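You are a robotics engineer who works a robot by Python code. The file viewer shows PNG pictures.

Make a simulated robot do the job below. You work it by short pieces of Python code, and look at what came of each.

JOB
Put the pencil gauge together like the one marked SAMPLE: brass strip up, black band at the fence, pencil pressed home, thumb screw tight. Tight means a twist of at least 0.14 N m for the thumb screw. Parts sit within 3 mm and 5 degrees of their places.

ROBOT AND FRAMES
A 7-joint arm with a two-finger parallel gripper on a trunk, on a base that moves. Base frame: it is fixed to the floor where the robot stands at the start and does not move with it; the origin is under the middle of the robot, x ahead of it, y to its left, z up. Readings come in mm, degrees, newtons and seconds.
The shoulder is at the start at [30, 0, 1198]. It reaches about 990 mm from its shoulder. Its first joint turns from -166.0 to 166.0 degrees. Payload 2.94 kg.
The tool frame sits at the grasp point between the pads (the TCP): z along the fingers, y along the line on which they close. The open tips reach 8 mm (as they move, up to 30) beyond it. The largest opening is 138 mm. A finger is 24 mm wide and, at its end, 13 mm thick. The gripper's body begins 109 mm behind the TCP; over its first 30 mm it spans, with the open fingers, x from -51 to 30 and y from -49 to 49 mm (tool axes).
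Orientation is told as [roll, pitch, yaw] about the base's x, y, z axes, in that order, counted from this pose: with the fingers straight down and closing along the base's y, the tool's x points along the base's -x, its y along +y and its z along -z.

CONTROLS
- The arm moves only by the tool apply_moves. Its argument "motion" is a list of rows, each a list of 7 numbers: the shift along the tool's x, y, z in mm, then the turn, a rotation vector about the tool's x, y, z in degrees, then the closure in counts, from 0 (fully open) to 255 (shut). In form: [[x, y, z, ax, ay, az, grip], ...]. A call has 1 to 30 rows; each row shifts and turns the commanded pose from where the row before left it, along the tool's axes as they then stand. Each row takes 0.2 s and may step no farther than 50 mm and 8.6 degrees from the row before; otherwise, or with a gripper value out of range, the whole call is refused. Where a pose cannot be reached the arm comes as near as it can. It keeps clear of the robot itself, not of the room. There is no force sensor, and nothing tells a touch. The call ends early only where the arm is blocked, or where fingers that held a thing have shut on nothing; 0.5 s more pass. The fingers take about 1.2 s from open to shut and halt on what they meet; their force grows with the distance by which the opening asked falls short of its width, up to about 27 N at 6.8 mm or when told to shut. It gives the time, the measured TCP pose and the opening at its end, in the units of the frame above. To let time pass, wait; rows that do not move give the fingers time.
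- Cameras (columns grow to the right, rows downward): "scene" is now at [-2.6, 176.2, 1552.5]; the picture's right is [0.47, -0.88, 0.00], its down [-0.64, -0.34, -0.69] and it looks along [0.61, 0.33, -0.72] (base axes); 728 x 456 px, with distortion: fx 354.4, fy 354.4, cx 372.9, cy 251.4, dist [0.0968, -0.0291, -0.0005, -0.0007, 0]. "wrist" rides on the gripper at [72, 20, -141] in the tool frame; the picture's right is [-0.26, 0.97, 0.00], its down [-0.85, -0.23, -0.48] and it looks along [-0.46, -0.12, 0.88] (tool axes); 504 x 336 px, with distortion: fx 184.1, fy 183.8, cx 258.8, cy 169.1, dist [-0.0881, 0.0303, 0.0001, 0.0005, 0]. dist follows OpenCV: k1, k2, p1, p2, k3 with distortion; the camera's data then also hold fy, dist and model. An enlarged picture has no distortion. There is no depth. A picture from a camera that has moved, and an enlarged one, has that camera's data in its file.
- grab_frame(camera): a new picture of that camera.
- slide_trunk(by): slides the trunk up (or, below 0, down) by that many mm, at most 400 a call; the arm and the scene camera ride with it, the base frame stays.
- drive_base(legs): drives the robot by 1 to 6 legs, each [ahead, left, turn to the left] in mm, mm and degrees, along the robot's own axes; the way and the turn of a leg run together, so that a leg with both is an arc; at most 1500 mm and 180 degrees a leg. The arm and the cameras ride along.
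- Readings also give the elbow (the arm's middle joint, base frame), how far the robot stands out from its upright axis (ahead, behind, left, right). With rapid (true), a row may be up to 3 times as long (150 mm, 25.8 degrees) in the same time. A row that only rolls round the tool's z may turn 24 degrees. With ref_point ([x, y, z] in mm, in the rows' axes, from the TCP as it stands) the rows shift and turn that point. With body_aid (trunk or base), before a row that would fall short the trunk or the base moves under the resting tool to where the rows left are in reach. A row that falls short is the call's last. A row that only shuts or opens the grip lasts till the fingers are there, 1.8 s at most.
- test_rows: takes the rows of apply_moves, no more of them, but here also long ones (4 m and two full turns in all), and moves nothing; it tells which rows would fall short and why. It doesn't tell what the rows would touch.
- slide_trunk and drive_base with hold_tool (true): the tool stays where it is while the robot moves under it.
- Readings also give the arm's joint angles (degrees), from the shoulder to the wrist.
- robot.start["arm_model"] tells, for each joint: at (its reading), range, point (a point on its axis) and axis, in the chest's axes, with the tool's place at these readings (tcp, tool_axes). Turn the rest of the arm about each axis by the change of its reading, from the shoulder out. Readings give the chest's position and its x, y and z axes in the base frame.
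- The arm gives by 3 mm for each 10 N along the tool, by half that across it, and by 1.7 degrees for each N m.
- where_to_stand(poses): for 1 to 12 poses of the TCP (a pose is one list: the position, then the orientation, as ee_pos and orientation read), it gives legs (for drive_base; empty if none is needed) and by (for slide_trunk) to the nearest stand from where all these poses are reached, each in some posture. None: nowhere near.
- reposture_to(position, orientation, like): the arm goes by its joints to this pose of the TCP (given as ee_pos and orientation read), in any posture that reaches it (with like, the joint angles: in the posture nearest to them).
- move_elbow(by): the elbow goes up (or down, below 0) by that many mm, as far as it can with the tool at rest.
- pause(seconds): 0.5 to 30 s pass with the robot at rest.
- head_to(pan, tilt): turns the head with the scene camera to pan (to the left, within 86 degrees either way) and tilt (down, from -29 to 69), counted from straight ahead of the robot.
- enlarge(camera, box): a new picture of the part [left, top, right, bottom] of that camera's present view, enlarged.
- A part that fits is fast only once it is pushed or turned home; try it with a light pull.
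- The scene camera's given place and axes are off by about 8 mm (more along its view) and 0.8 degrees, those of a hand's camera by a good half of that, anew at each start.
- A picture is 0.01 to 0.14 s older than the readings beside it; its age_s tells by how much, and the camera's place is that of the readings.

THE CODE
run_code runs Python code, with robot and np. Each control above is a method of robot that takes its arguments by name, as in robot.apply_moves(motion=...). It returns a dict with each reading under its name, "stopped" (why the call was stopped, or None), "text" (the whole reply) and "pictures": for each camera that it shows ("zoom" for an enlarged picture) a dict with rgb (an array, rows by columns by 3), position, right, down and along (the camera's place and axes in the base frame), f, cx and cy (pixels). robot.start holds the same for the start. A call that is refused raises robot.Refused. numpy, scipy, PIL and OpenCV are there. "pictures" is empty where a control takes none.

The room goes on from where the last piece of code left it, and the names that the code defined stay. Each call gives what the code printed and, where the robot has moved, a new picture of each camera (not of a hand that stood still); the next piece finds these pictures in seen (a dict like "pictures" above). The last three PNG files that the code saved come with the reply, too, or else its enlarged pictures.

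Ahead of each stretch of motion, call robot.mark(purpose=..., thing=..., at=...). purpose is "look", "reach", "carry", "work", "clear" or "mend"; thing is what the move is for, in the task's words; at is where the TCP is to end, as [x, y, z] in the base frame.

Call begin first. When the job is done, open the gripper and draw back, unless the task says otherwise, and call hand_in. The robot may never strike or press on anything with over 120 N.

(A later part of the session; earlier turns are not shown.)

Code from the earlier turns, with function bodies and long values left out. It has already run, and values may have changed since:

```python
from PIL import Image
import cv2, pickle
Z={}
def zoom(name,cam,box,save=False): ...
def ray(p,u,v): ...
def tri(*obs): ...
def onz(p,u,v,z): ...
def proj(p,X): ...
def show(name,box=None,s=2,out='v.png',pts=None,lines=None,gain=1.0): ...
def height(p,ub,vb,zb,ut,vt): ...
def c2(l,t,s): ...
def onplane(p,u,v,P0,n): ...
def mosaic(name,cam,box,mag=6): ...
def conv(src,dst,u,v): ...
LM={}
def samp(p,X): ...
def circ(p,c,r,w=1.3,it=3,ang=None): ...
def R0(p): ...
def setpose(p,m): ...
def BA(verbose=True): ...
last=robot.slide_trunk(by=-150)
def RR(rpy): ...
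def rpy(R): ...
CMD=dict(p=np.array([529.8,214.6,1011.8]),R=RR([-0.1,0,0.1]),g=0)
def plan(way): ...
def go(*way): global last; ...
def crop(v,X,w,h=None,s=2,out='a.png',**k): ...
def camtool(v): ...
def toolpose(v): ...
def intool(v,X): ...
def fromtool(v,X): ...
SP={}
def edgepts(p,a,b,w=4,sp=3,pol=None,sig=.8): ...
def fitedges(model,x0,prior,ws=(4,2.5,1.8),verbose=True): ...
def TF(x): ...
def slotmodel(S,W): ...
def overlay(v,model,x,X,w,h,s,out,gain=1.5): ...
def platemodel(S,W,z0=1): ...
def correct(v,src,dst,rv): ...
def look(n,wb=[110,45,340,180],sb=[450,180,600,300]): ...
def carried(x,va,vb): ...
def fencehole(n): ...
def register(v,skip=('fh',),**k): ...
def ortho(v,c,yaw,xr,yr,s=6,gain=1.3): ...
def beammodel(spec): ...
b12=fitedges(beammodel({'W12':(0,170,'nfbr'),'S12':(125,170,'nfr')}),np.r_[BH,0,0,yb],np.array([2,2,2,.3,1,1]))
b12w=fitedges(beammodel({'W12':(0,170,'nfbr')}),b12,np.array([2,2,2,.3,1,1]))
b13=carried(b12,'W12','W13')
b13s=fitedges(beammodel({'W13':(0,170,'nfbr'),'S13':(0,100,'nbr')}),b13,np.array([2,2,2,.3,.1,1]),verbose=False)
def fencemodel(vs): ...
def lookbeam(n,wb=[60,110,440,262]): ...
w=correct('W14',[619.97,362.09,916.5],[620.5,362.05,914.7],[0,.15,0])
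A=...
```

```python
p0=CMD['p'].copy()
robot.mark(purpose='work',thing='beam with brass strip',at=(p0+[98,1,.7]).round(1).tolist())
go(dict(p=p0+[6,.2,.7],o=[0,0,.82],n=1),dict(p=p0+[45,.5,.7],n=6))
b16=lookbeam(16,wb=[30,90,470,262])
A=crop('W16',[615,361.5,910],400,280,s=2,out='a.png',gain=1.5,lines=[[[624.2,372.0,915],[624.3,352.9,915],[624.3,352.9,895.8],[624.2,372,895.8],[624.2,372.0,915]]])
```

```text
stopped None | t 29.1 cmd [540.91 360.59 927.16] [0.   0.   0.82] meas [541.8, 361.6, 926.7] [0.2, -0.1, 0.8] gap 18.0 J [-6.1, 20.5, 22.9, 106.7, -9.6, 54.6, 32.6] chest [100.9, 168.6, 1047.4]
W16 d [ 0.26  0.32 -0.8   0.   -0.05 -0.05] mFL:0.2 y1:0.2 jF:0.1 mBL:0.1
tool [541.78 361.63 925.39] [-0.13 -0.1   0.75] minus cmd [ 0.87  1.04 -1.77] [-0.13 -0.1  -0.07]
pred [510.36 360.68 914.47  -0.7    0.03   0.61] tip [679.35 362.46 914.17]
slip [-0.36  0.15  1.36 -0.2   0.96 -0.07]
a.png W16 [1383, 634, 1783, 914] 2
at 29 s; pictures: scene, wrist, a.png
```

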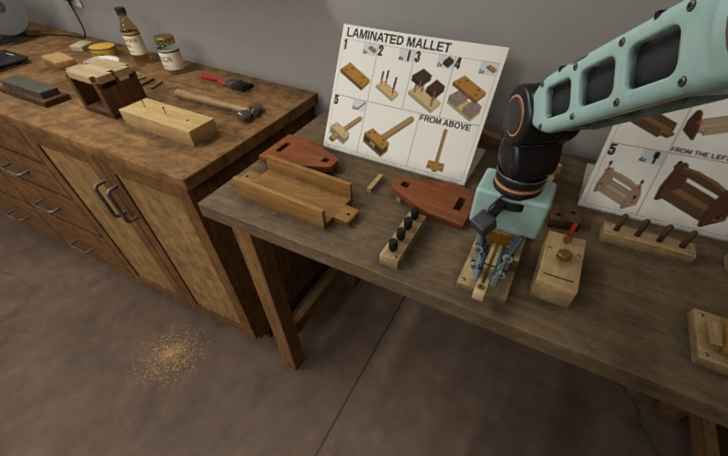

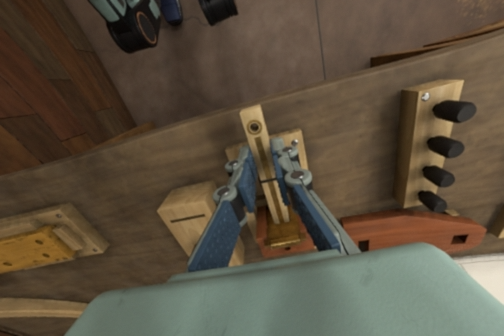

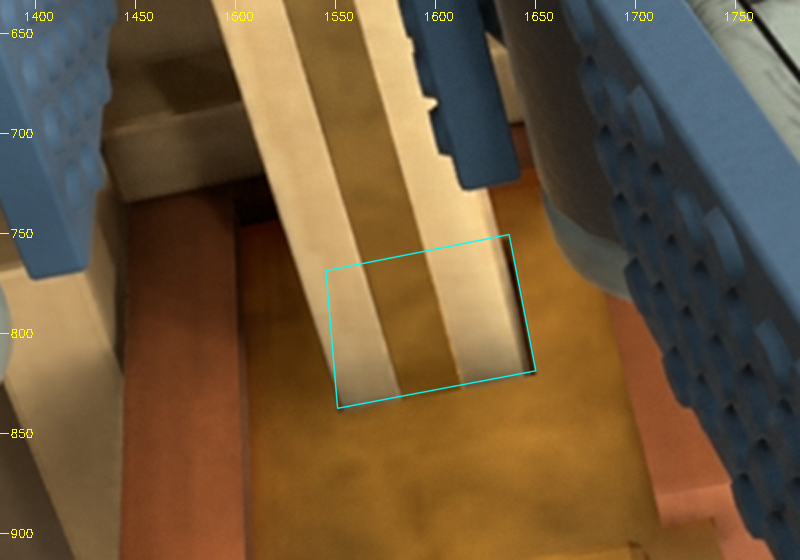

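```python
p0=CMD['p'].copy()
robot.mark(purpose='work',thing='beam with brass strip',at=(p0+[52.1,.6,0]).round(1).tolist())
go(dict(p=p0+[46,.55,0],n=5),dict(p=p0+[52.1,.6,0],n=2))
b17=lookbeam(17,wb=[120,70,400,262])
mosaic('S17','scene',[400,180,630,330]);register('S17')
print(circ(Z['W17'],LM['fh'],3.3,1.5),circ(Z['W17'],[b17[0],b17[1],914.3],6.85,1.2))
c0=TF(b17)([55.45,0,0]);c0[2]=914.3;print(c0)
c1=c0.copy();c1[2]=935.4
Image.fromarray(np.hstack([ortho('W17',c0,.5,(-15,25),(-33,33),s=8,gain=1.9),ortho('W17',c1,.5,(-5,45),(-33,33),s=8,gain=1.9)])).save('a.png')
```

```text
stopped None | t 30.8 cmd [593.01 361.19 927.16] [0.   0.   0.82] meas [593.9, 362.1, 926.1] [0.0, -0.2, 0.7] gap 18.0 J [-6.5, 27.4, 21.3, 96.2, -11.3, 58.5, 30.9] chest [100.8, 168.5, 1047.4]
W17 d [-0.25  0.25 -0.37 -0.06  0.03 -0.13] rR:0.3 jB:0.2 jF:0.2
tool [594.32 362.49 925.44] [-0.11 -0.07  0.7 ] minus cmd [ 1.31  1.3  -1.72] [-0.11 -0.07 -0.12]
pred [562.89 361.57 914.54  -0.69   0.06   0.55] tip [731.89 363.2  914.17]
slip [-0.11  0.08  0.55 -0.06  0.55 -0.09]
S17 d [ 0.08 -0.    0.01  0.01  0.01  0.  ] h1:0.1 rR:0.0 h2:0.1 dL:0.1 rL:0.0 jF:0.0
(array([645.19, 362.13, 935.48]), np.float64(3.2030081219243116), 0.021685154527548267) (array([562.98, 361.53, 914.3 ]), np.float64(6.802132471571392), 0.04006714888466245)
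[618.34 362.11 914.3 ]
at 31 s; pictures: scene, wrist, a.png
```

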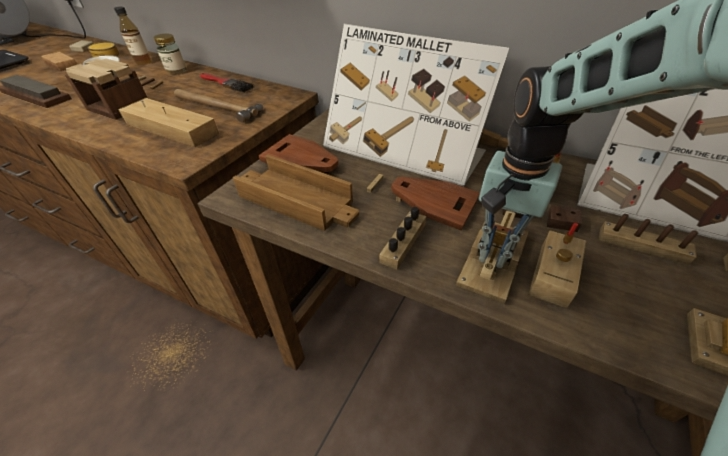

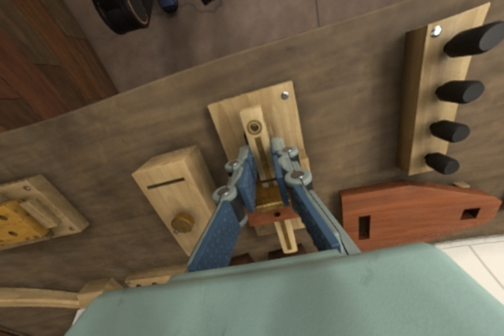

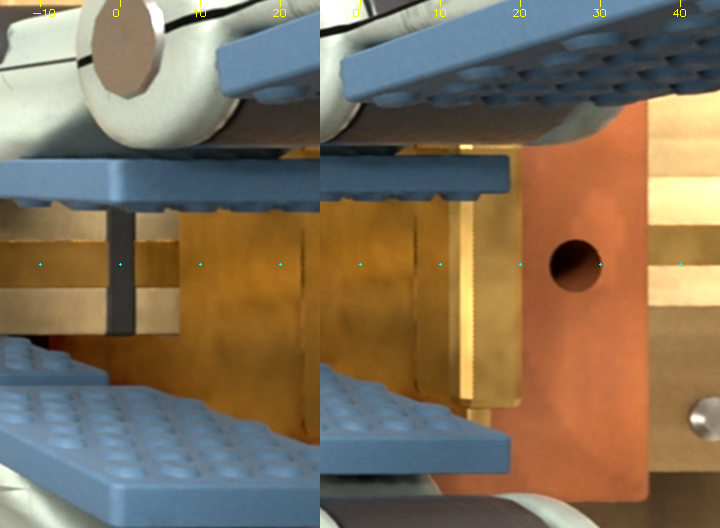

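```python
B0=c2(200,30,3)
PT,e=tri(('W1',1088,813),('S1',1006,640),('rack',*B0(683,82)),('W3',*c2(0,0,.6)(555,510)));print('pencil top',PT,e)
KT,e=tri(('W1',1052,665),('S1',954,786),('rack',*B0(498,555)),('W3',*c2(0,0,.6)(715,438)));print('knob top',KT,e)
im1=np.hstack([ortho(v,PT,0,(-10,10),(-10,10),s=10,gain=1.4) for v in ('W2','W3','W5','S12','S0')])
im2=np.hstack([cv2.resize(ortho(v,KT,0,(-16,16),(-16,16),s=10,gain=1.4),(200,200)) for v in ('W2','W3','W17','S12','S0')])
def side(v,c,hr,zr,s=6,gain=1.4):
    d=np.array(c)-Z[v]['position'];d[2]=0;d/=np.linalg.norm(d);ex=np.array([d[1],-d[0],0])
    hs=np.arange(-hr,hr,1/s);zs=np.arange(zr[1],zr[0],-1/s);c=np.array([c[0],c[1],0.])
    im=np.clip(samp(Z[v],c+hs[None,:,None]*ex+zs[:,None,None]*np.array([0,0,1.]))*gain,0,255).astype(np.uint8).copy()
    for z in range(int(np.ceil(zr[0]/5))*5,int(zr[1]),5):
        Y=int((zr[1]-z)*s);cv2.line(im,(0,Y),(6,Y),(255,255,0),1);cv2.putText(im,str(z),(8,Y+4),0,.33,(255,255,0),1);cv2.circle(im,(int(hr*s),Y),1,(0,255,255),-1)
    return im
im3=np.hstack([side('S12',PT,50/3,(898,958)),side('S0',PT,50/3,(898,958)),side('S12',KT,50/3,(888,948)),side('S3s',SP['knob'],50/3,(970,1030)),side('S3s',SP['pen'],50/3,(958,1018))])
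Image.fromarray(np.vstack([im1,im2,im3[:,:1000]])).save('a.png')
```

```text
pencil top [698.8 252.1 950.5] [0.5, 0.4, 0.5, 0.3]
knob top [648.7 251.8 921.7] [0.7, 0.9, 0.6, 0.9]
at 31 s; pictures: a.png
```

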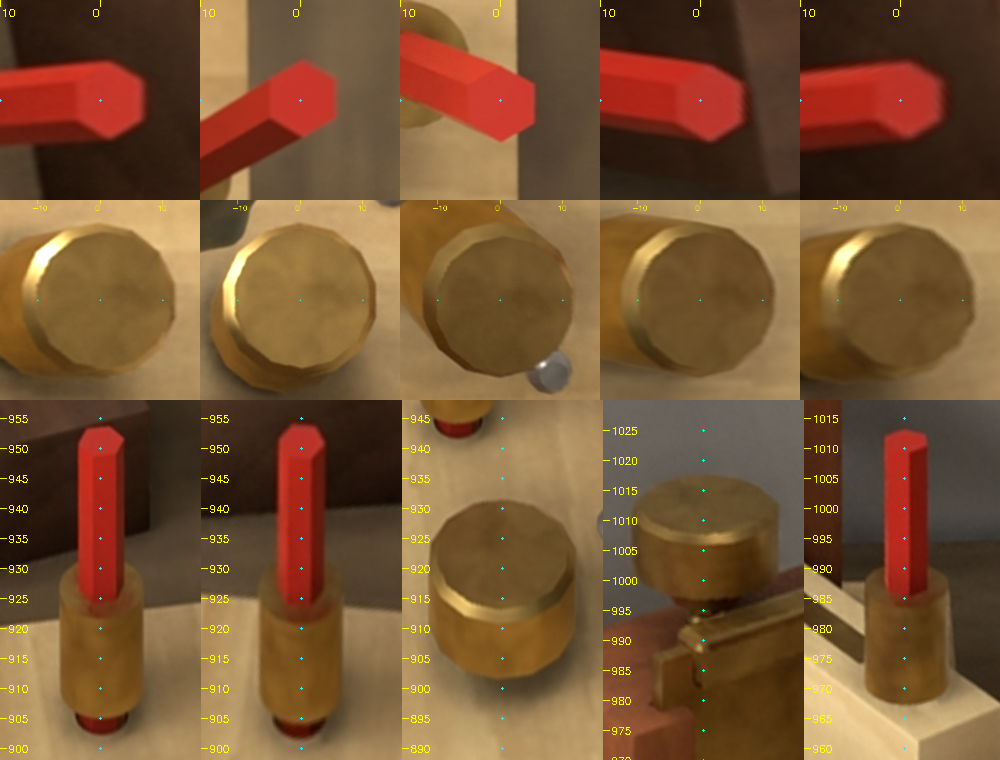

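```python
p0=CMD['p'].copy()
robot.mark(purpose='clear',thing='beam with brass strip',at=(p0+[-1,0,50]).round(1).tolist())
go(dict(g=200),dict(p=p0+[-1,0,20]),dict(p=p0+[-1,0,50],o=[0,0,6]))
tgt=np.array([698.0,252.2,956.5])
robot.mark(purpose='reach',thing='pencil',at=tgt.round(1).tolist())
go(dict(p=[615,335,1002],o=[0,0,31]),dict(p=[690,260,1005],o=[0,0,81]),dict(p=[698,252.2,985],o=[0,0,90.4],n=2),dict(p=tgt,n=2))
look(18,wb=[110,60,440,258],sb=[400,180,630,330])
print(fromtool('W18',[-.2,-.65,23.7]))
o=[]
for v in ('W18','S18'):
    c,r,e=circ(Z[v],[563,361.5,914.3],6.85,1.2);print(v,c,r,e,circ(Z[v],[645.1,362.1,935.45],3.3,1.2))
A=crop('S18',[640,330,915],700,520,s=1.3,out='a.png',gain=1.4)
```

```text
stopped None | t 32.1 cmd [592.01 361.19 977.16] [0. 0. 6.] meas [591.6, 361.8, 978.6] [0.2, -0.2, 6.2] gap 30.2 J [-5.1, 23.6, 23.0, 92.8, -10.0, 65.4, 24.4] chest [101.0, 168.6, 1047.3]
stopped None | t 35.1 cmd [698.  252.2 956.5] [ 0.   0.  90.4] meas [699.7, 254.2, 956.5] [0.1, 0.1, 90.2] gap 30.2 J [13.0, 39.6, 35.5, 75.5, -23.0, 72.1, -66.9] chest [100.8, 168.5, 1047.7]
W18 d [ 0.09 -0.17 -0.37  0.    0.04 -0.01] h1:0.2 rR:0.2 h2:0.1 dL:0.3 jB:0.5
S18 d [ 0.07 -0.04 -0.04  0.    0.    0.  ] h1:0.1 h4:0.1 rR:0.1 dL:0.1 jB:0.2 rL:0.0 h3:0.1 jF:0.0
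tool [697.61 253.23 955.54] [ 0.1   0.19 90.19] minus cmd [-0.39  1.03 -0.96] [ 0.1   0.19 -0.21]
[698.21 253.35 931.84]
W18 [563.09 361.61 914.3 ] 6.789069652616199 0.001651517306127559 (array([645.94, 362.75, 935.45]), np.float64(3.343353972128971), 0.18462681084039523)
S18 [562.96 361.66 914.3 ] 6.727913071106889 0.0407226677492476 (array([645.18, 362.17, 935.45]), np.float64(3.1925017815322163), 0.039508677628991906)
a.png S18 [342, 127, 1042, 647] 1.3
at 35 s; pictures: scene, wrist, a.png
```

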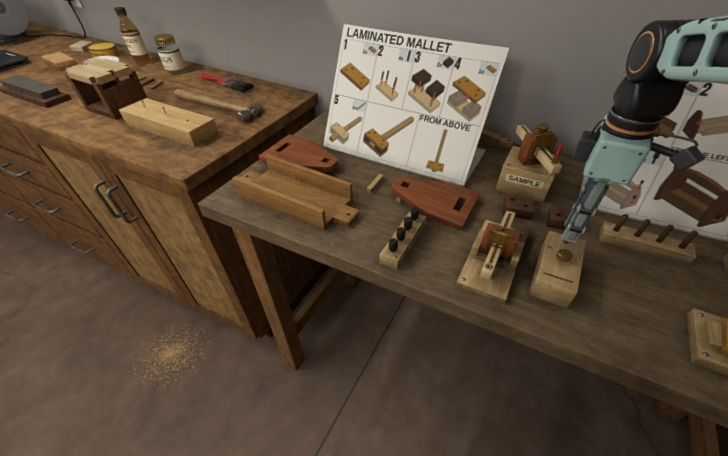

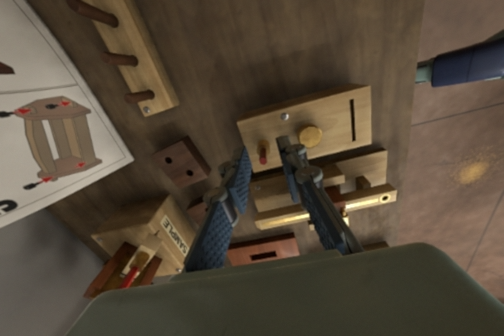

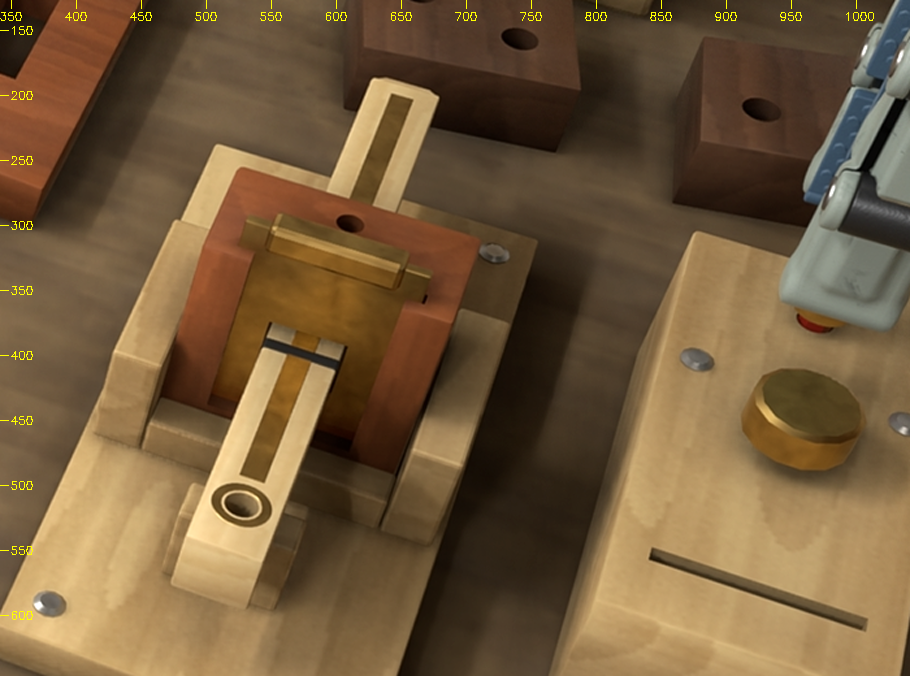

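```python
p0=CMD['p']+[.6,-.9,-1.5]
robot.mark(purpose='reach',thing='pencil',at=p0.round(1).tolist())
go(dict(p=p0,g=225),dict(g=255))
assert 4<last['finger_gap']<9
tgt=np.array([562.5,361.4,p0[2]+45])
robot.mark(purpose='carry',thing='pencil',at=tgt.round(1).tolist())
go(dict(p=p0+[0,0,42],n=4),dict(p=p0+[-8,3,68]),dict(p=[600,300,p0[2]+76]),dict(p=[568,352,p0[2]+66]),dict(p=tgt+[0,0,8]),dict(p=tgt,n=2))
look(19,wb=[90,50,340,235],sb=[400,180,630,330])
print(fromtool('W19',[-.2,-.65,23.7]))
A=crop('W19',[563,361.5,940],240,300,s=3,out='a.png',gain=1.4)
B=crop('S19',[563,361.5,940],240,300,s=3,out='b.png',gain=1.5)
```

```text
stopped None | t 35.8 cmd [698.6 251.3 955. ] [ 0.   0.  90.4] meas [699.3, 254.0, 954.4] [0.2, 0.1, 90.2] gap 7.9 J [12.9, 39.8, 35.4, 75.5, -23.1, 72.1, -66.8] chest [100.6, 168.5, 1047.7]
stopped None | t 39.0 cmd [ 562.5  361.4 1000. ] [ 0.   0.  90.4] meas [562.9, 361.1, 1001.0] [0.1, 0.0, 90.2] gap 7.2 J [8.2, 21.4, 40.9, 96.2, -15.0, 68.2, -53.7] chest [100.8, 168.6, 1047.7]
W19 d [-0.44  0.65 -0.31 -0.05 -0.01 -0.11] h4:0.0 jB:0.2 rL:0.2 h3:0.2
S19 d [-0.01  0.03 -0.08  0.01  0.    0.  ] h1:0.1 rR:0.0 h2:0.1 dL:0.1 jB:0.2 rL:0.1 h3:0.2 jF:0.0
tool [ 562.14  360.52 1000.5 ] [ 0.03  0.1  90.17] minus cmd [-0.36 -0.88  0.5 ] [ 0.03  0.1  -0.23]
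[562.78 360.68 976.8 ]
a.png W19 [989, 454, 1229, 754] 3
b.png S19 [428, 306, 668, 606] 3
at 39 s; pictures: scene, wrist, a.png, b.png
```

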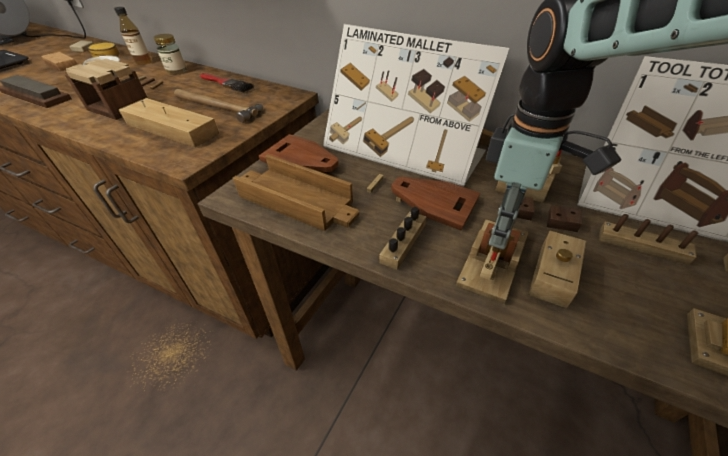

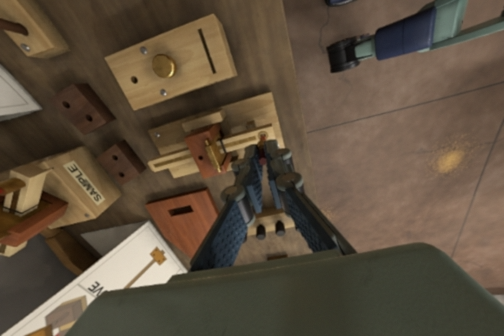

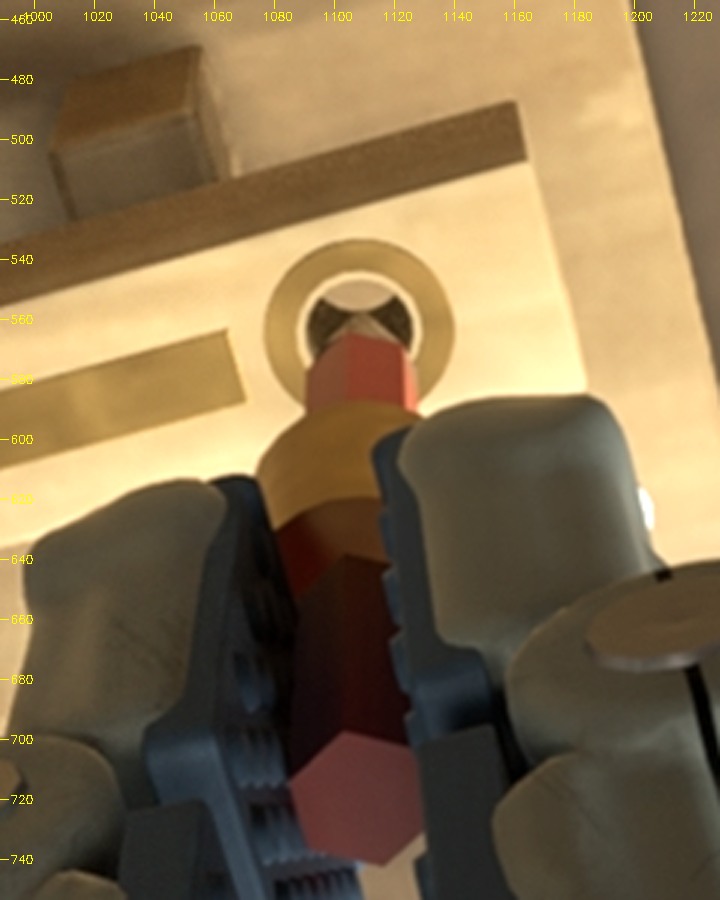

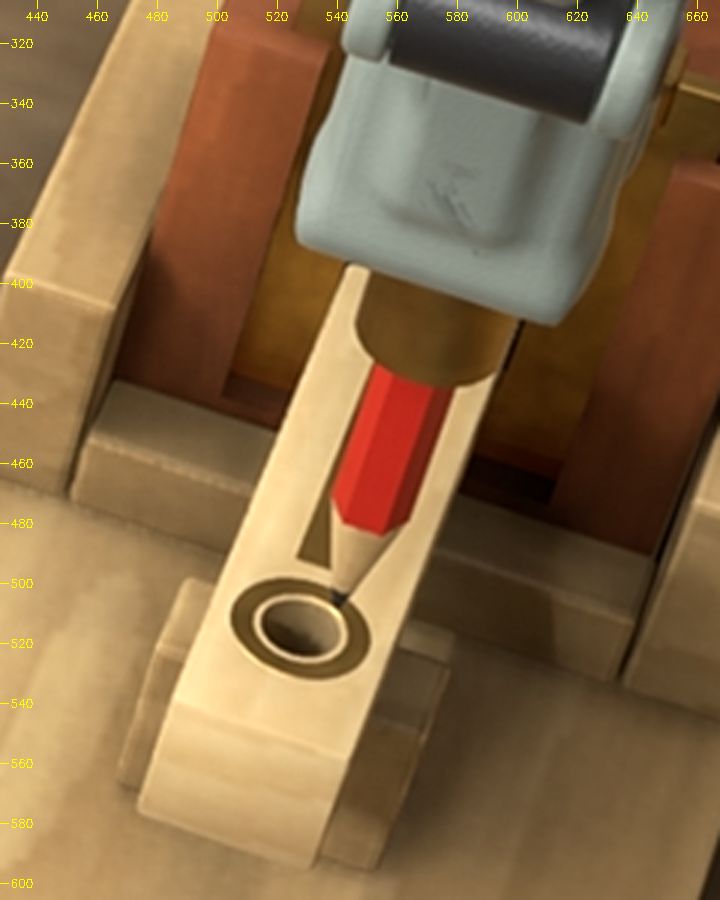

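```python
tip,e=tri(('S19',*B(337,608)),('W19',*A(360,305)));print('tip',tip,e)
top=onz('W19',*A(364,797),tip[2]+76.4);print('top',top)
print('shoulder',onplane('S19',*B(370,506),[562.9,0,0],[1,0,0]),'collar',onplane('S19',*B(432,335),[562.9,0,0],[1,0,0]))
o=[]
for v in ('W19','S19'):
    c,r,e=circ(Z[v],[563,361.5,914.3],6.85,1.2);o.append((v,*proj(v,c)[0]))
PH,e=tri(*o);print('hole',PH,e)
d=top-tip;print('tilt',np.degrees(d[:2]/d[2]))
Image.fromarray(np.hstack([side(v,tip,14,(905,1002),s=8) for v in ('S19','W19')])).save('a.png')
```

```text
tip [562.2 358.6 919.2] [0.4, 0.4]
top [563.07 359.8  995.6 ]
shoulder [562.9  359.16 933.53] collar [562.9  358.87 957.57]
hole [563.  361.6 914.2] [0.0, 0.0]
tilt [0.65 0.9 ]
at 39 s; pictures: a.png
```

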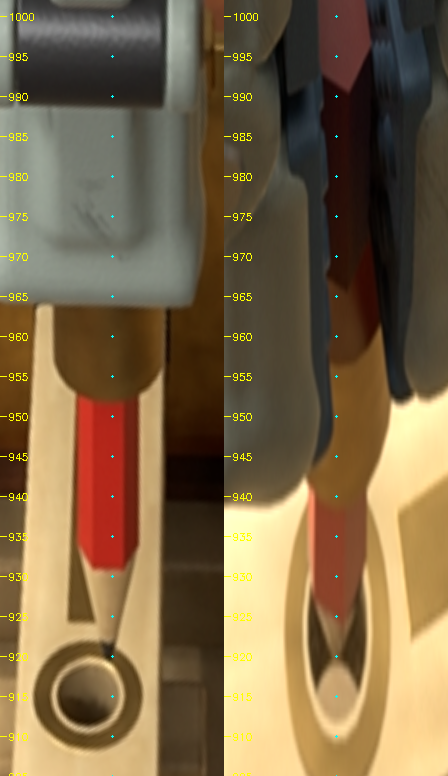

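```python
SH=intool('W19',[562.25,359.2,934]);
w=correct('W19',[562.25,359.2,934],[563.0,361.3,918],[-.2,-.45,0]);print(w)
robot.mark(purpose='carry',thing='pencil',at=w['p'].round(1).tolist())
go(dict(p=w['p']+[0,0,12],o=w['o'],n=1),dict(w,n=3))
look(20,wb=[90,50,340,235],sb=[400,180,630,330])
sh=fromtool('W20',SH);print('shoulder',sh)
Image.fromarray(np.hstack([side(v,[563,361.6,914],14,(895,965),s=8) for v in ('S20','W20')])).save('a.png')
```

```text
{'p': array([562.73, 363.73, 983.99]), 'o': array([-0.45,  0.2 , 90.4 ])}
stopped None | t 40.3 cmd [562.73 363.73 983.99] [-0.45  0.2  90.4 ] meas [561.8, 365.2, 983.6] [-0.4, 0.0, 90.2] gap 7.2 J [7.6, 22.1, 40.5, 98.2, -15.8, 65.1, -52.7] chest [100.8, 168.6, 1047.7]
W20 d [ 0.67 -0.49 -1.41 -0.03 -0.12  0.01] h4:0.2 jB:0.3 rL:0.2 h3:0.2
S20 d [ 0.02 -0.   -0.06  0.01  0.    0.01] h1:0.1 rR:0.0 h2:0.1 dL:0.1 jB:0.2 rL:0.1 h3:0.1 jF:0.0
tool [561.53 363.98 982.76] [-0.44 -0.03 90.17] minus cmd [-1.2   0.24 -1.24] [ 0.01 -0.24 -0.23]
shoulder [562.18 362.82 916.26]
at 40 s; pictures: scene, wrist, a.png
```

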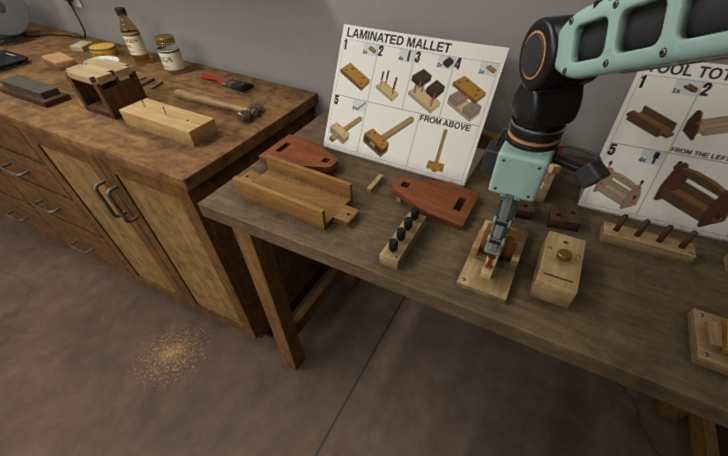

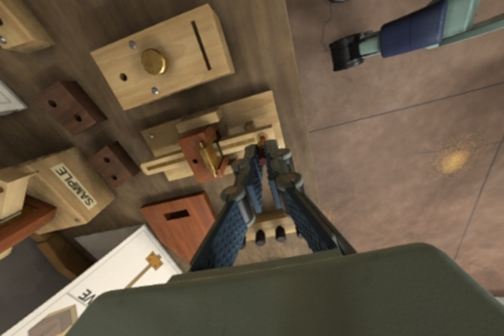

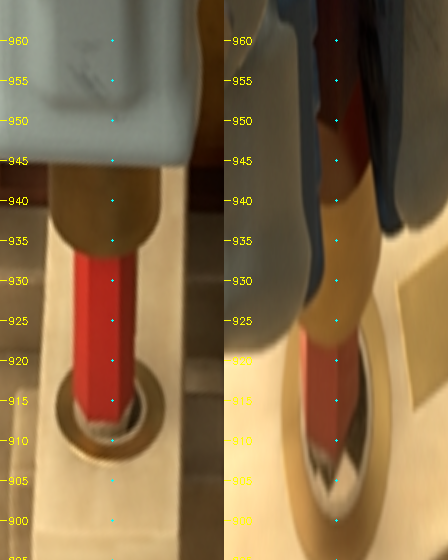

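```python
p0=CMD['p']+[.7,-.9,0]
robot.mark(purpose='work',thing='pencil',at=(p0+[0,0,-25]).round(1).tolist())
go(dict(p=p0+[0,0,-1],n=1),dict(p=p0+[0,0,-25],n=7))
def state(n,wb=[90,30,340,235]):
    look(n,wb=wb,sb=[400,180,630,330]);fencehole(n)
    print('shoulder',fromtool(f'W{n}',SH),'collar bottom by hand',fromtool(f'W{n}',SH)[2]+22.5)
    crop(f'S{n}',[590,361.5,905],330,330,s=2.5,out='b.png',gain=1.5)
    crop(f'W{n}',[575,361.5,915],300,220,s=2.5,out='a.png',gain=1.3)
state(21)
```

```text
stopped None | t 42.3 cmd [563.43 362.83 958.99] [-0.45  0.2  90.4 ] meas [562.4, 364.0, 959.0] [-0.4, 0.0, 90.2] gap 7.2 J [8.1, 24.3, 41.2, 100.3, -18.0, 61.9, -51.0] chest [100.7, 168.5, 1047.7]
W21 d [-0.43  0.33 -0.28  0.03  0.03 -0.08] h4:0.0 rR:0.1 jB:0.3 rL:0.1 h3:0.1
S21 d [ 0.06 -0.1   0.01 -0.    0.    0.01] h1:0.0 rR:0.0 h2:0.1 dL:0.1 jB:0.2 rL:0.1 jF:0.0
tool [562.49 363.16 957.41] [-0.49 -0.05 90.21] minus cmd [-0.94  0.33 -1.58] [-0.04 -0.25 -0.19]
fence hole [643.6 360.7 936.9] [0.8, 0.8] moved [-1.13 -0.93  1.42]
shoulder [563.19 362.02 890.91] collar bottom by hand 913.4102589881176
b.png S21 [380, 312, 710, 642] 2.5
a.png W21 [895, 657, 1195, 877] 2.5
at 42 s; pictures: scene, wrist, b.png, a.png
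```

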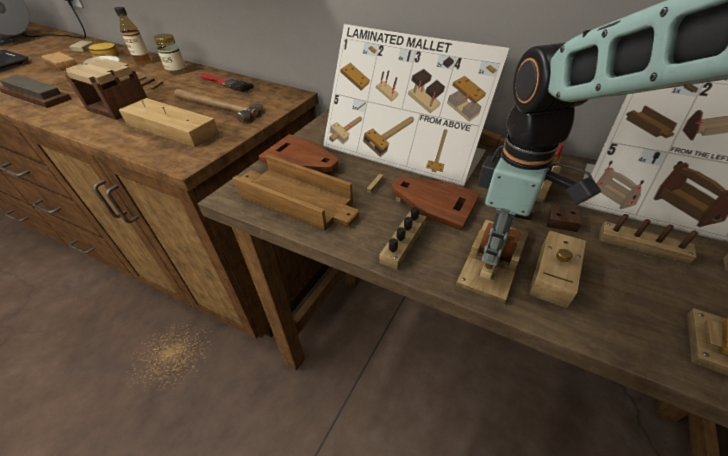

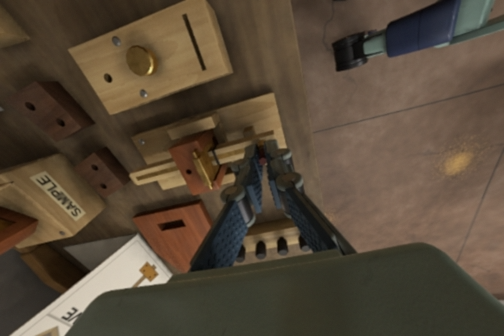

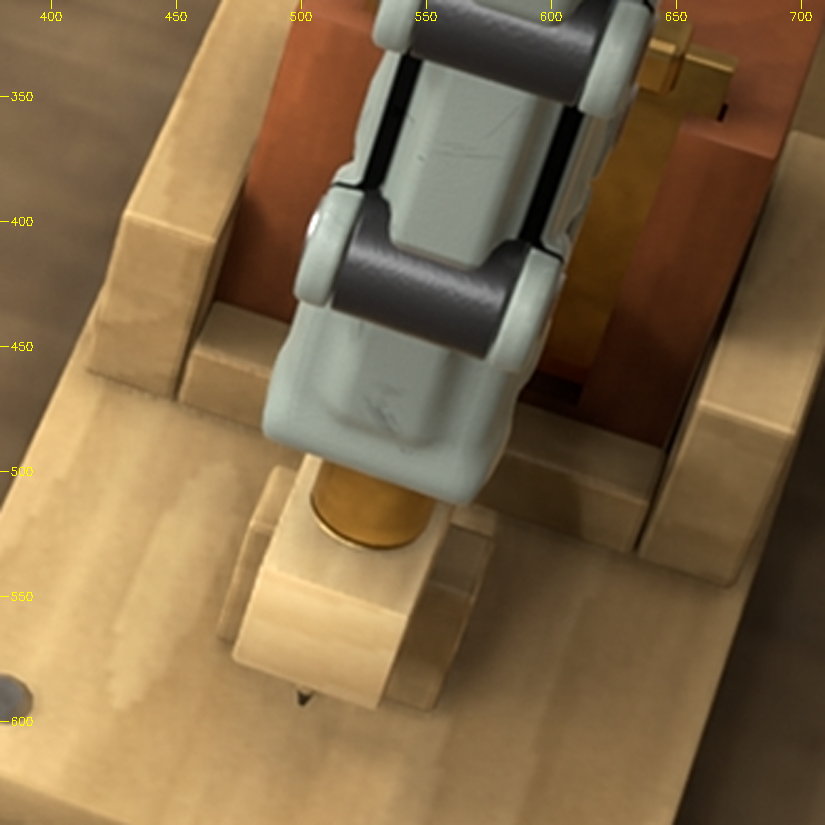

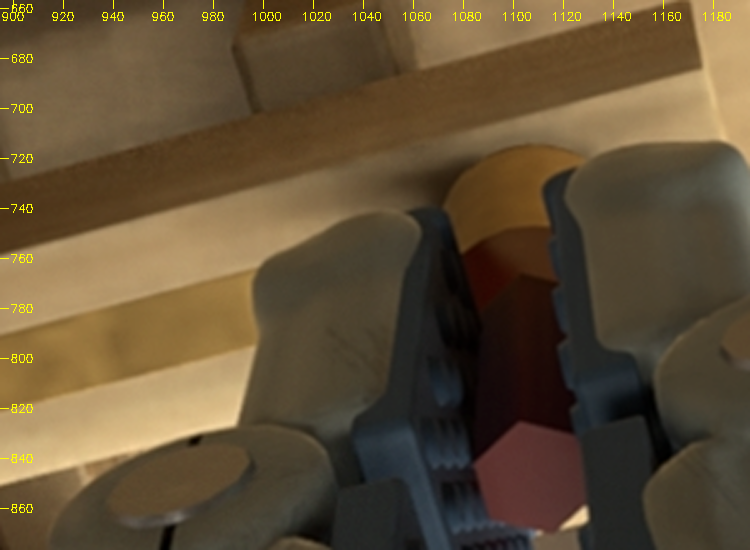

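```python
pH=CMD['p'].copy()
robot.mark(purpose='work',thing='pencil',at=(pH+[0,0,-4]).round(1).tolist())
go(dict(p=pH+[0,0,-4],n=3))
state(22)
def beamnow(n,quiet=True):
    W,S=f'W{n}',f'S{n}'
    def m(x):
        T=TF(x)
        L=[(W,(24,2.9,0),(44,2.9,0)),(W,(24,-2.9,0),(44,-2.9,0)),(W,(125,2.9,0),(163,2.9,0)),(W,(125,-2.9,0),(163,-2.9,0)),(W,(164.85,2.3,0),(164.85,-2.3,0)),(W,(53.75,-3.6,0),(53.75,-8,0)),(W,(57.15,-3.6,0),(57.15,-8,0)),
           (W,(-13,-8.9,-17.9),(5,-8.9,-17.9)),(W,(-14.9,-8,-.2),(-14.9,-3,-.2)),
           (S,(-14.9,7,-17.9),(-14.9,-7,-17.9)),(S,(-12,8.9,-.2),(4,8.9,-.2)),(S,(-12,-8.9,-.2),(4,-8.9,-.2))]
        return [(v,T(a),T(b)) for v,a,b in L]
    x=fitedges(m,[563,361.7,914.2,0,0,.5],np.array([2,2,2,.1,1,1]),ws=(5,3,2),verbose=not quiet);print('beam',n,x)
    c,r,e=circ(Z[S],[x[0],x[1],x[2]],7,1.2,ang=np.arange(105,255,4));print('   collar foot',c,r,e);return x
beamnow(21);beamnow(22);
```

```text
stopped None | t 43.0 cmd [563.43 362.83 954.99] [-0.45  0.2  90.4 ] meas [563.3, 364.5, 957.4] [-0.4, 0.0, 90.2] gap 7.2 J [8.0, 24.5, 41.1, 100.3, -18.1, 61.7, -50.9] chest [100.5, 168.6, 1047.7]
W22 d [ 0.57  0.18 -0.44 -0.03  0.02 -0.08] h4:0.1 rR:0.1 jB:0.3 rL:0.1 h3:0.2
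S22 d [ 0.06 -0.09 -0.02  0.    0.    0.  ] h1:0.1 rR:0.0 h2:0.1 dL:0.1 jB:0.2 rL:0.1 jF:0.0
tool [562.7  363.43 956.51] [-0.44 -0.1  90.16] minus cmd [-0.72  0.6   1.52] [ 0.01 -0.3  -0.23]
fence hole [643.7 360.8 936.9] [0.8, 0.8] moved [-1.03 -0.83  1.42]
shoulder [563.36 362.35 890.01] collar bottom by hand 912.5064708032035
b.png S22 [380, 312, 710, 642] 2.5
a.png W22 [896, 657, 1196, 877] 2.5
beam 21 [563.61 361.84 913.49   0.52  -0.2    0.4 ]
   collar foot [564.34 361.8  913.49] 7.108626559826343 0.06391733493646523
beam 22 [563.74 361.98 913.75   0.79  -0.16   0.29]
   collar foot [563.59 361.98 913.75] 6.877829305191763 0.02976460835437411
at 43 s; pictures: scene, wrist, b.png, a.png
```

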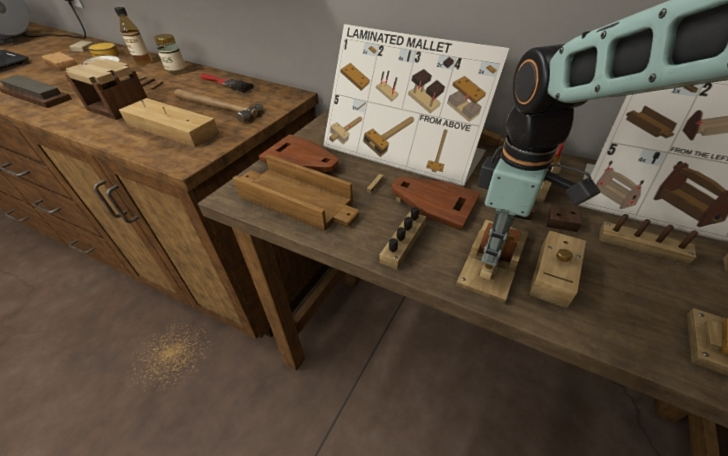

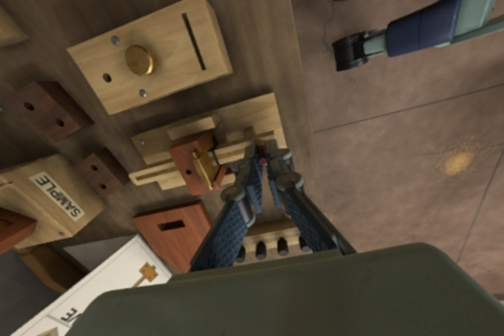

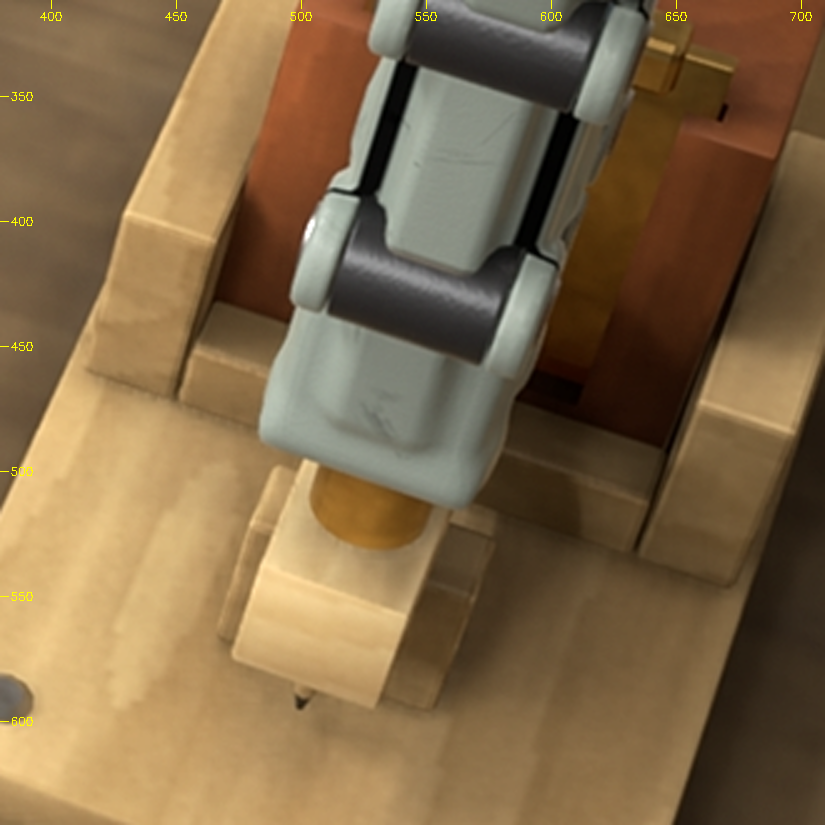

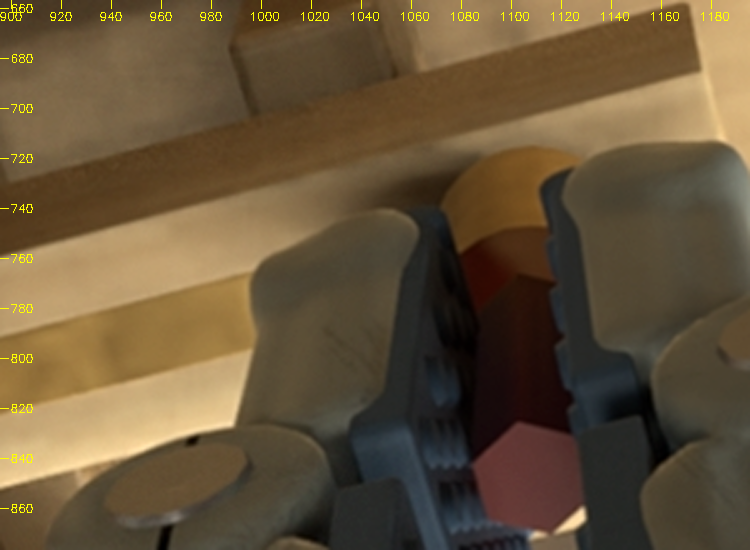

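```python
robot.mark(purpose='work',thing='pencil',at=(pH+[0,0,1.5]).round(1).tolist())
go(dict(p=pH+[0,0,1.5],n=3))
state(23);beamnow(23);
```

```text
stopped None | t 44.0 cmd [563.43 362.83 960.49] [-0.45  0.2  90.4 ] meas [564.0, 363.8, 960.3] [-0.1, -0.1, 90.2] gap 7.2 J [8.2, 24.3, 41.2, 99.7, -17.8, 62.5, -51.2] chest [100.9, 168.6, 1047.6]
W23 d [ 1.23 -0.09 -0.58  0.02  0.09 -0.06] h4:0.1 rR:0.1 jB:0.4 rL:0.0 h3:0.2
S23 d [ 0.02 -0.04 -0.06  0.    0.01  0.  ] h1:0.1 rR:0.0 h2:0.0 dL:0.1 rL:0.1 jF:0.1
tool [563.48 362.91 959.84] [-0.23 -0.1  90.14] minus cmd [ 0.05  0.08 -0.65] [ 0.22 -0.31 -0.25]
fence hole [645.5 361.9 935.8] [0.0, 0.0] moved [0.77 0.27 0.32]
shoulder [563.88 361.83 893.34] collar bottom by hand 915.8393414100049
b.png S23 [380, 312, 710, 642] 2.5
a.png W23 [900, 652, 1200, 872] 2.5
beam 23 [563.6  361.62 916.48   0.74   1.24   0.42]
   collar foot [564.78 361.5  916.48] 6.908816040345827 0.038195206758557365
at 44 s; pictures: scene, wrist, b.png, a.png
```

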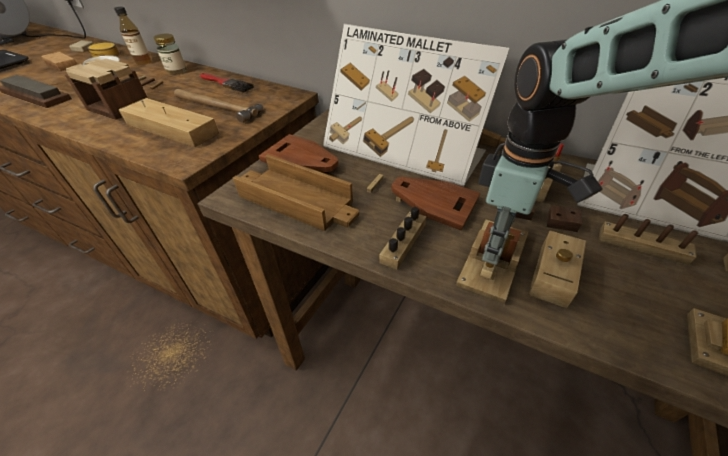

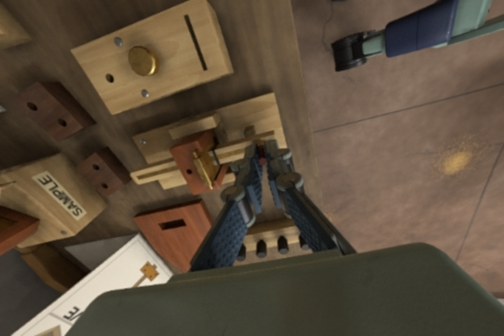

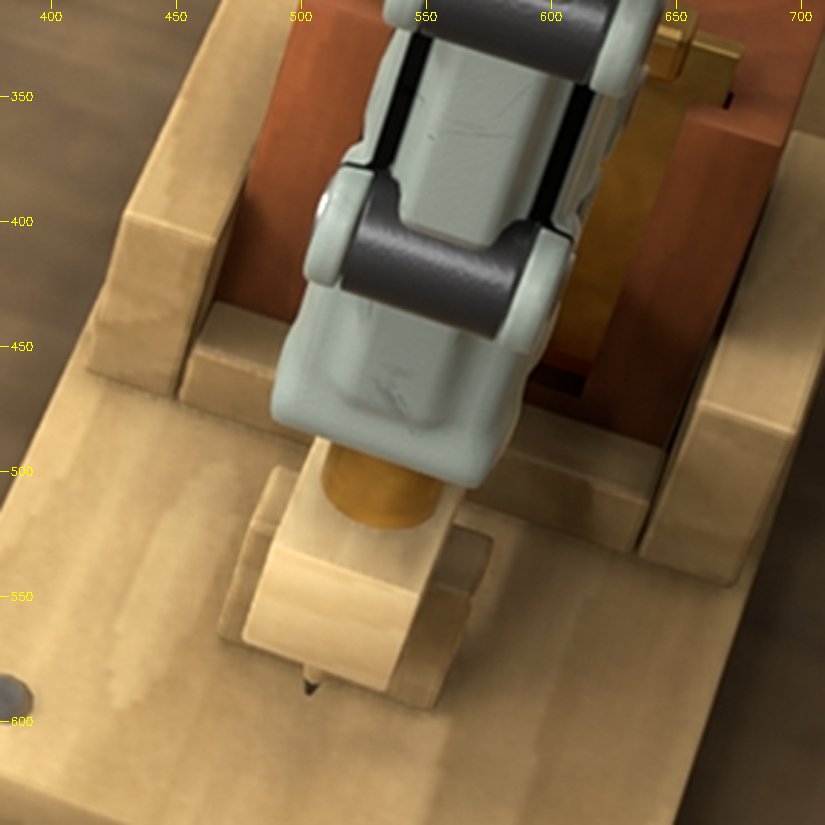

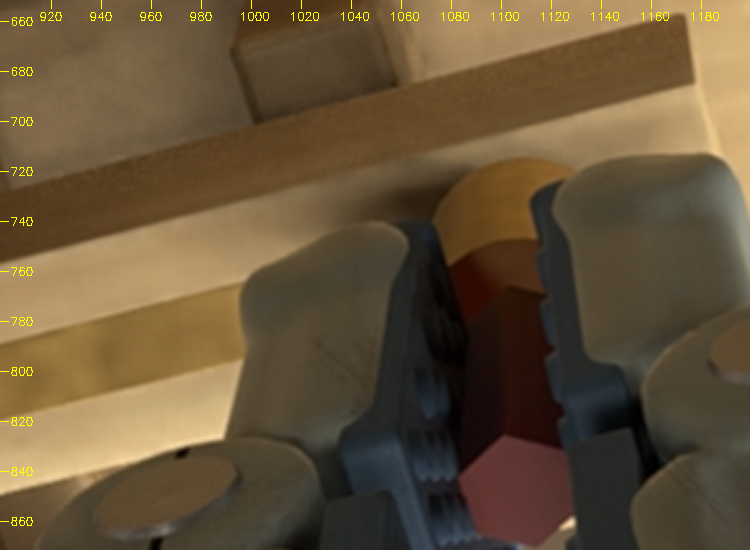

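```python
p0=pH+[-.5,0,-2.2]
robot.mark(purpose='work',thing='pencil',at=p0.round(1).tolist())
go(dict(p=p0,n=2))
robot.mark(purpose='clear',thing='pencil',at=(p0+[0,0,42]).round(1).tolist())
go(dict(g=212),dict(p=p0+[0,0,42],g=180,n=2))
tgt=np.array([648.7,251.8,914.8])-RR([0,0,180])@np.array([-.2,-.65,26.3])+[0,0,1.2];print(tgt)
robot.mark(purpose='reach',thing='thumb screw',at=tgt.round(1).tolist())
go(dict(p=[580,335,1008],o=[0,0,107]),dict(p=[642,258,996],o=[0,0,165]),dict(p=tgt+[0,0,24],o=[0,0,180]),dict(p=tgt,n=2))
look(24,wb=[90,40,440,258],sb=[400,180,630,330])
print('fingers',fromtool('W24',[-.2,-.65,26.3]))
print(circ(Z['S24'],[645.1,362.1,935.45],3.3,1.2))
def knobfit(v,c): 
    c,r,e=circ(Z[v],c,10.4,1.0);print('knob',v,c,round(r,2),round(e,2));return c
for v in ('W3','W17','W2','S12','W24'): knobfit(v,[648.7,251.8,922.6])
A=crop('W24',[648.7,251.8,922],400,300,s=2,out='a.png',gain=1.4)
B=crop('S24',[620,330,915],700,520,s=1.3,out='b.png',gain=1.4)
```

```text
stopped None | t 44.7 cmd [562.93 362.83 956.79] [-0.45  0.2  90.4 ] meas [563.7, 363.8, 957.7] [-0.4, -0.1, 90.2] gap 7.2 J [8.2, 24.3, 41.1, 100.4, -18.1, 61.7, -51.1] chest [100.8, 168.6, 1047.7]
stopped None | t 46.0 cmd [562.93 362.83 998.79] [-0.45  0.2  90.4 ] meas [563.8, 364.5, 1000.3] [-0.4, -0.1, 90.2] gap 40.0 J [9.0, 21.5, 42.2, 96.5, -15.6, 67.6, -53.1] chest [100.9, 168.6, 1047.6]
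[648.9  251.15 942.3 ]
stopped None | t 49.1 cmd [648.9  251.15 942.3 ] [  0.   0. 180.] meas [649.7, 251.8, 942.3] [0.4, -0.2, 179.9] gap 40.0 J [27.1, 39.2, 54.3, 89.6, -33.5, 69.0, -146.2] chest [100.7, 168.6, 1047.9]
W24 d [ 1.55  0.17 -0.16 -0.04  0.14 -0.07] rR:0.4 jB:0.2 rL:0.2
S24 d [-0.   -0.03 -0.03  0.01  0.01 -0.  ] h4:0.1 h2:0.0 h3:0.1 jF:0.0
tool [648.42 250.84 940.92] [  0.14  -0.29 179.85] minus cmd [-0.48 -0.31 -1.38] [ 0.14 -0.29 -0.15]
fingers [648.09 251.43 914.62]
(array([645.03, 361.32, 935.45]), np.float64(3.1822978002106863), 0.041557703581155625)
knob W3 [648.68 251.69 922.6 ] 10.82 0.08
knob W17 [648.59 251.69 922.6 ] 10.84 0.08
knob W2 [648.96 251.55 922.6 ] 11.05 0.12
knob S12 [648.61 251.89 922.6 ] 10.87 0.1
knob W24 [648.76 251.79 922.6 ] 10.81 0.11
a.png W24 [908, 597, 1308, 897] 2
b.png S24 [328, 168, 1028, 688] 1.3
at 49 s; pictures: scene, wrist, a.png, b.png
```

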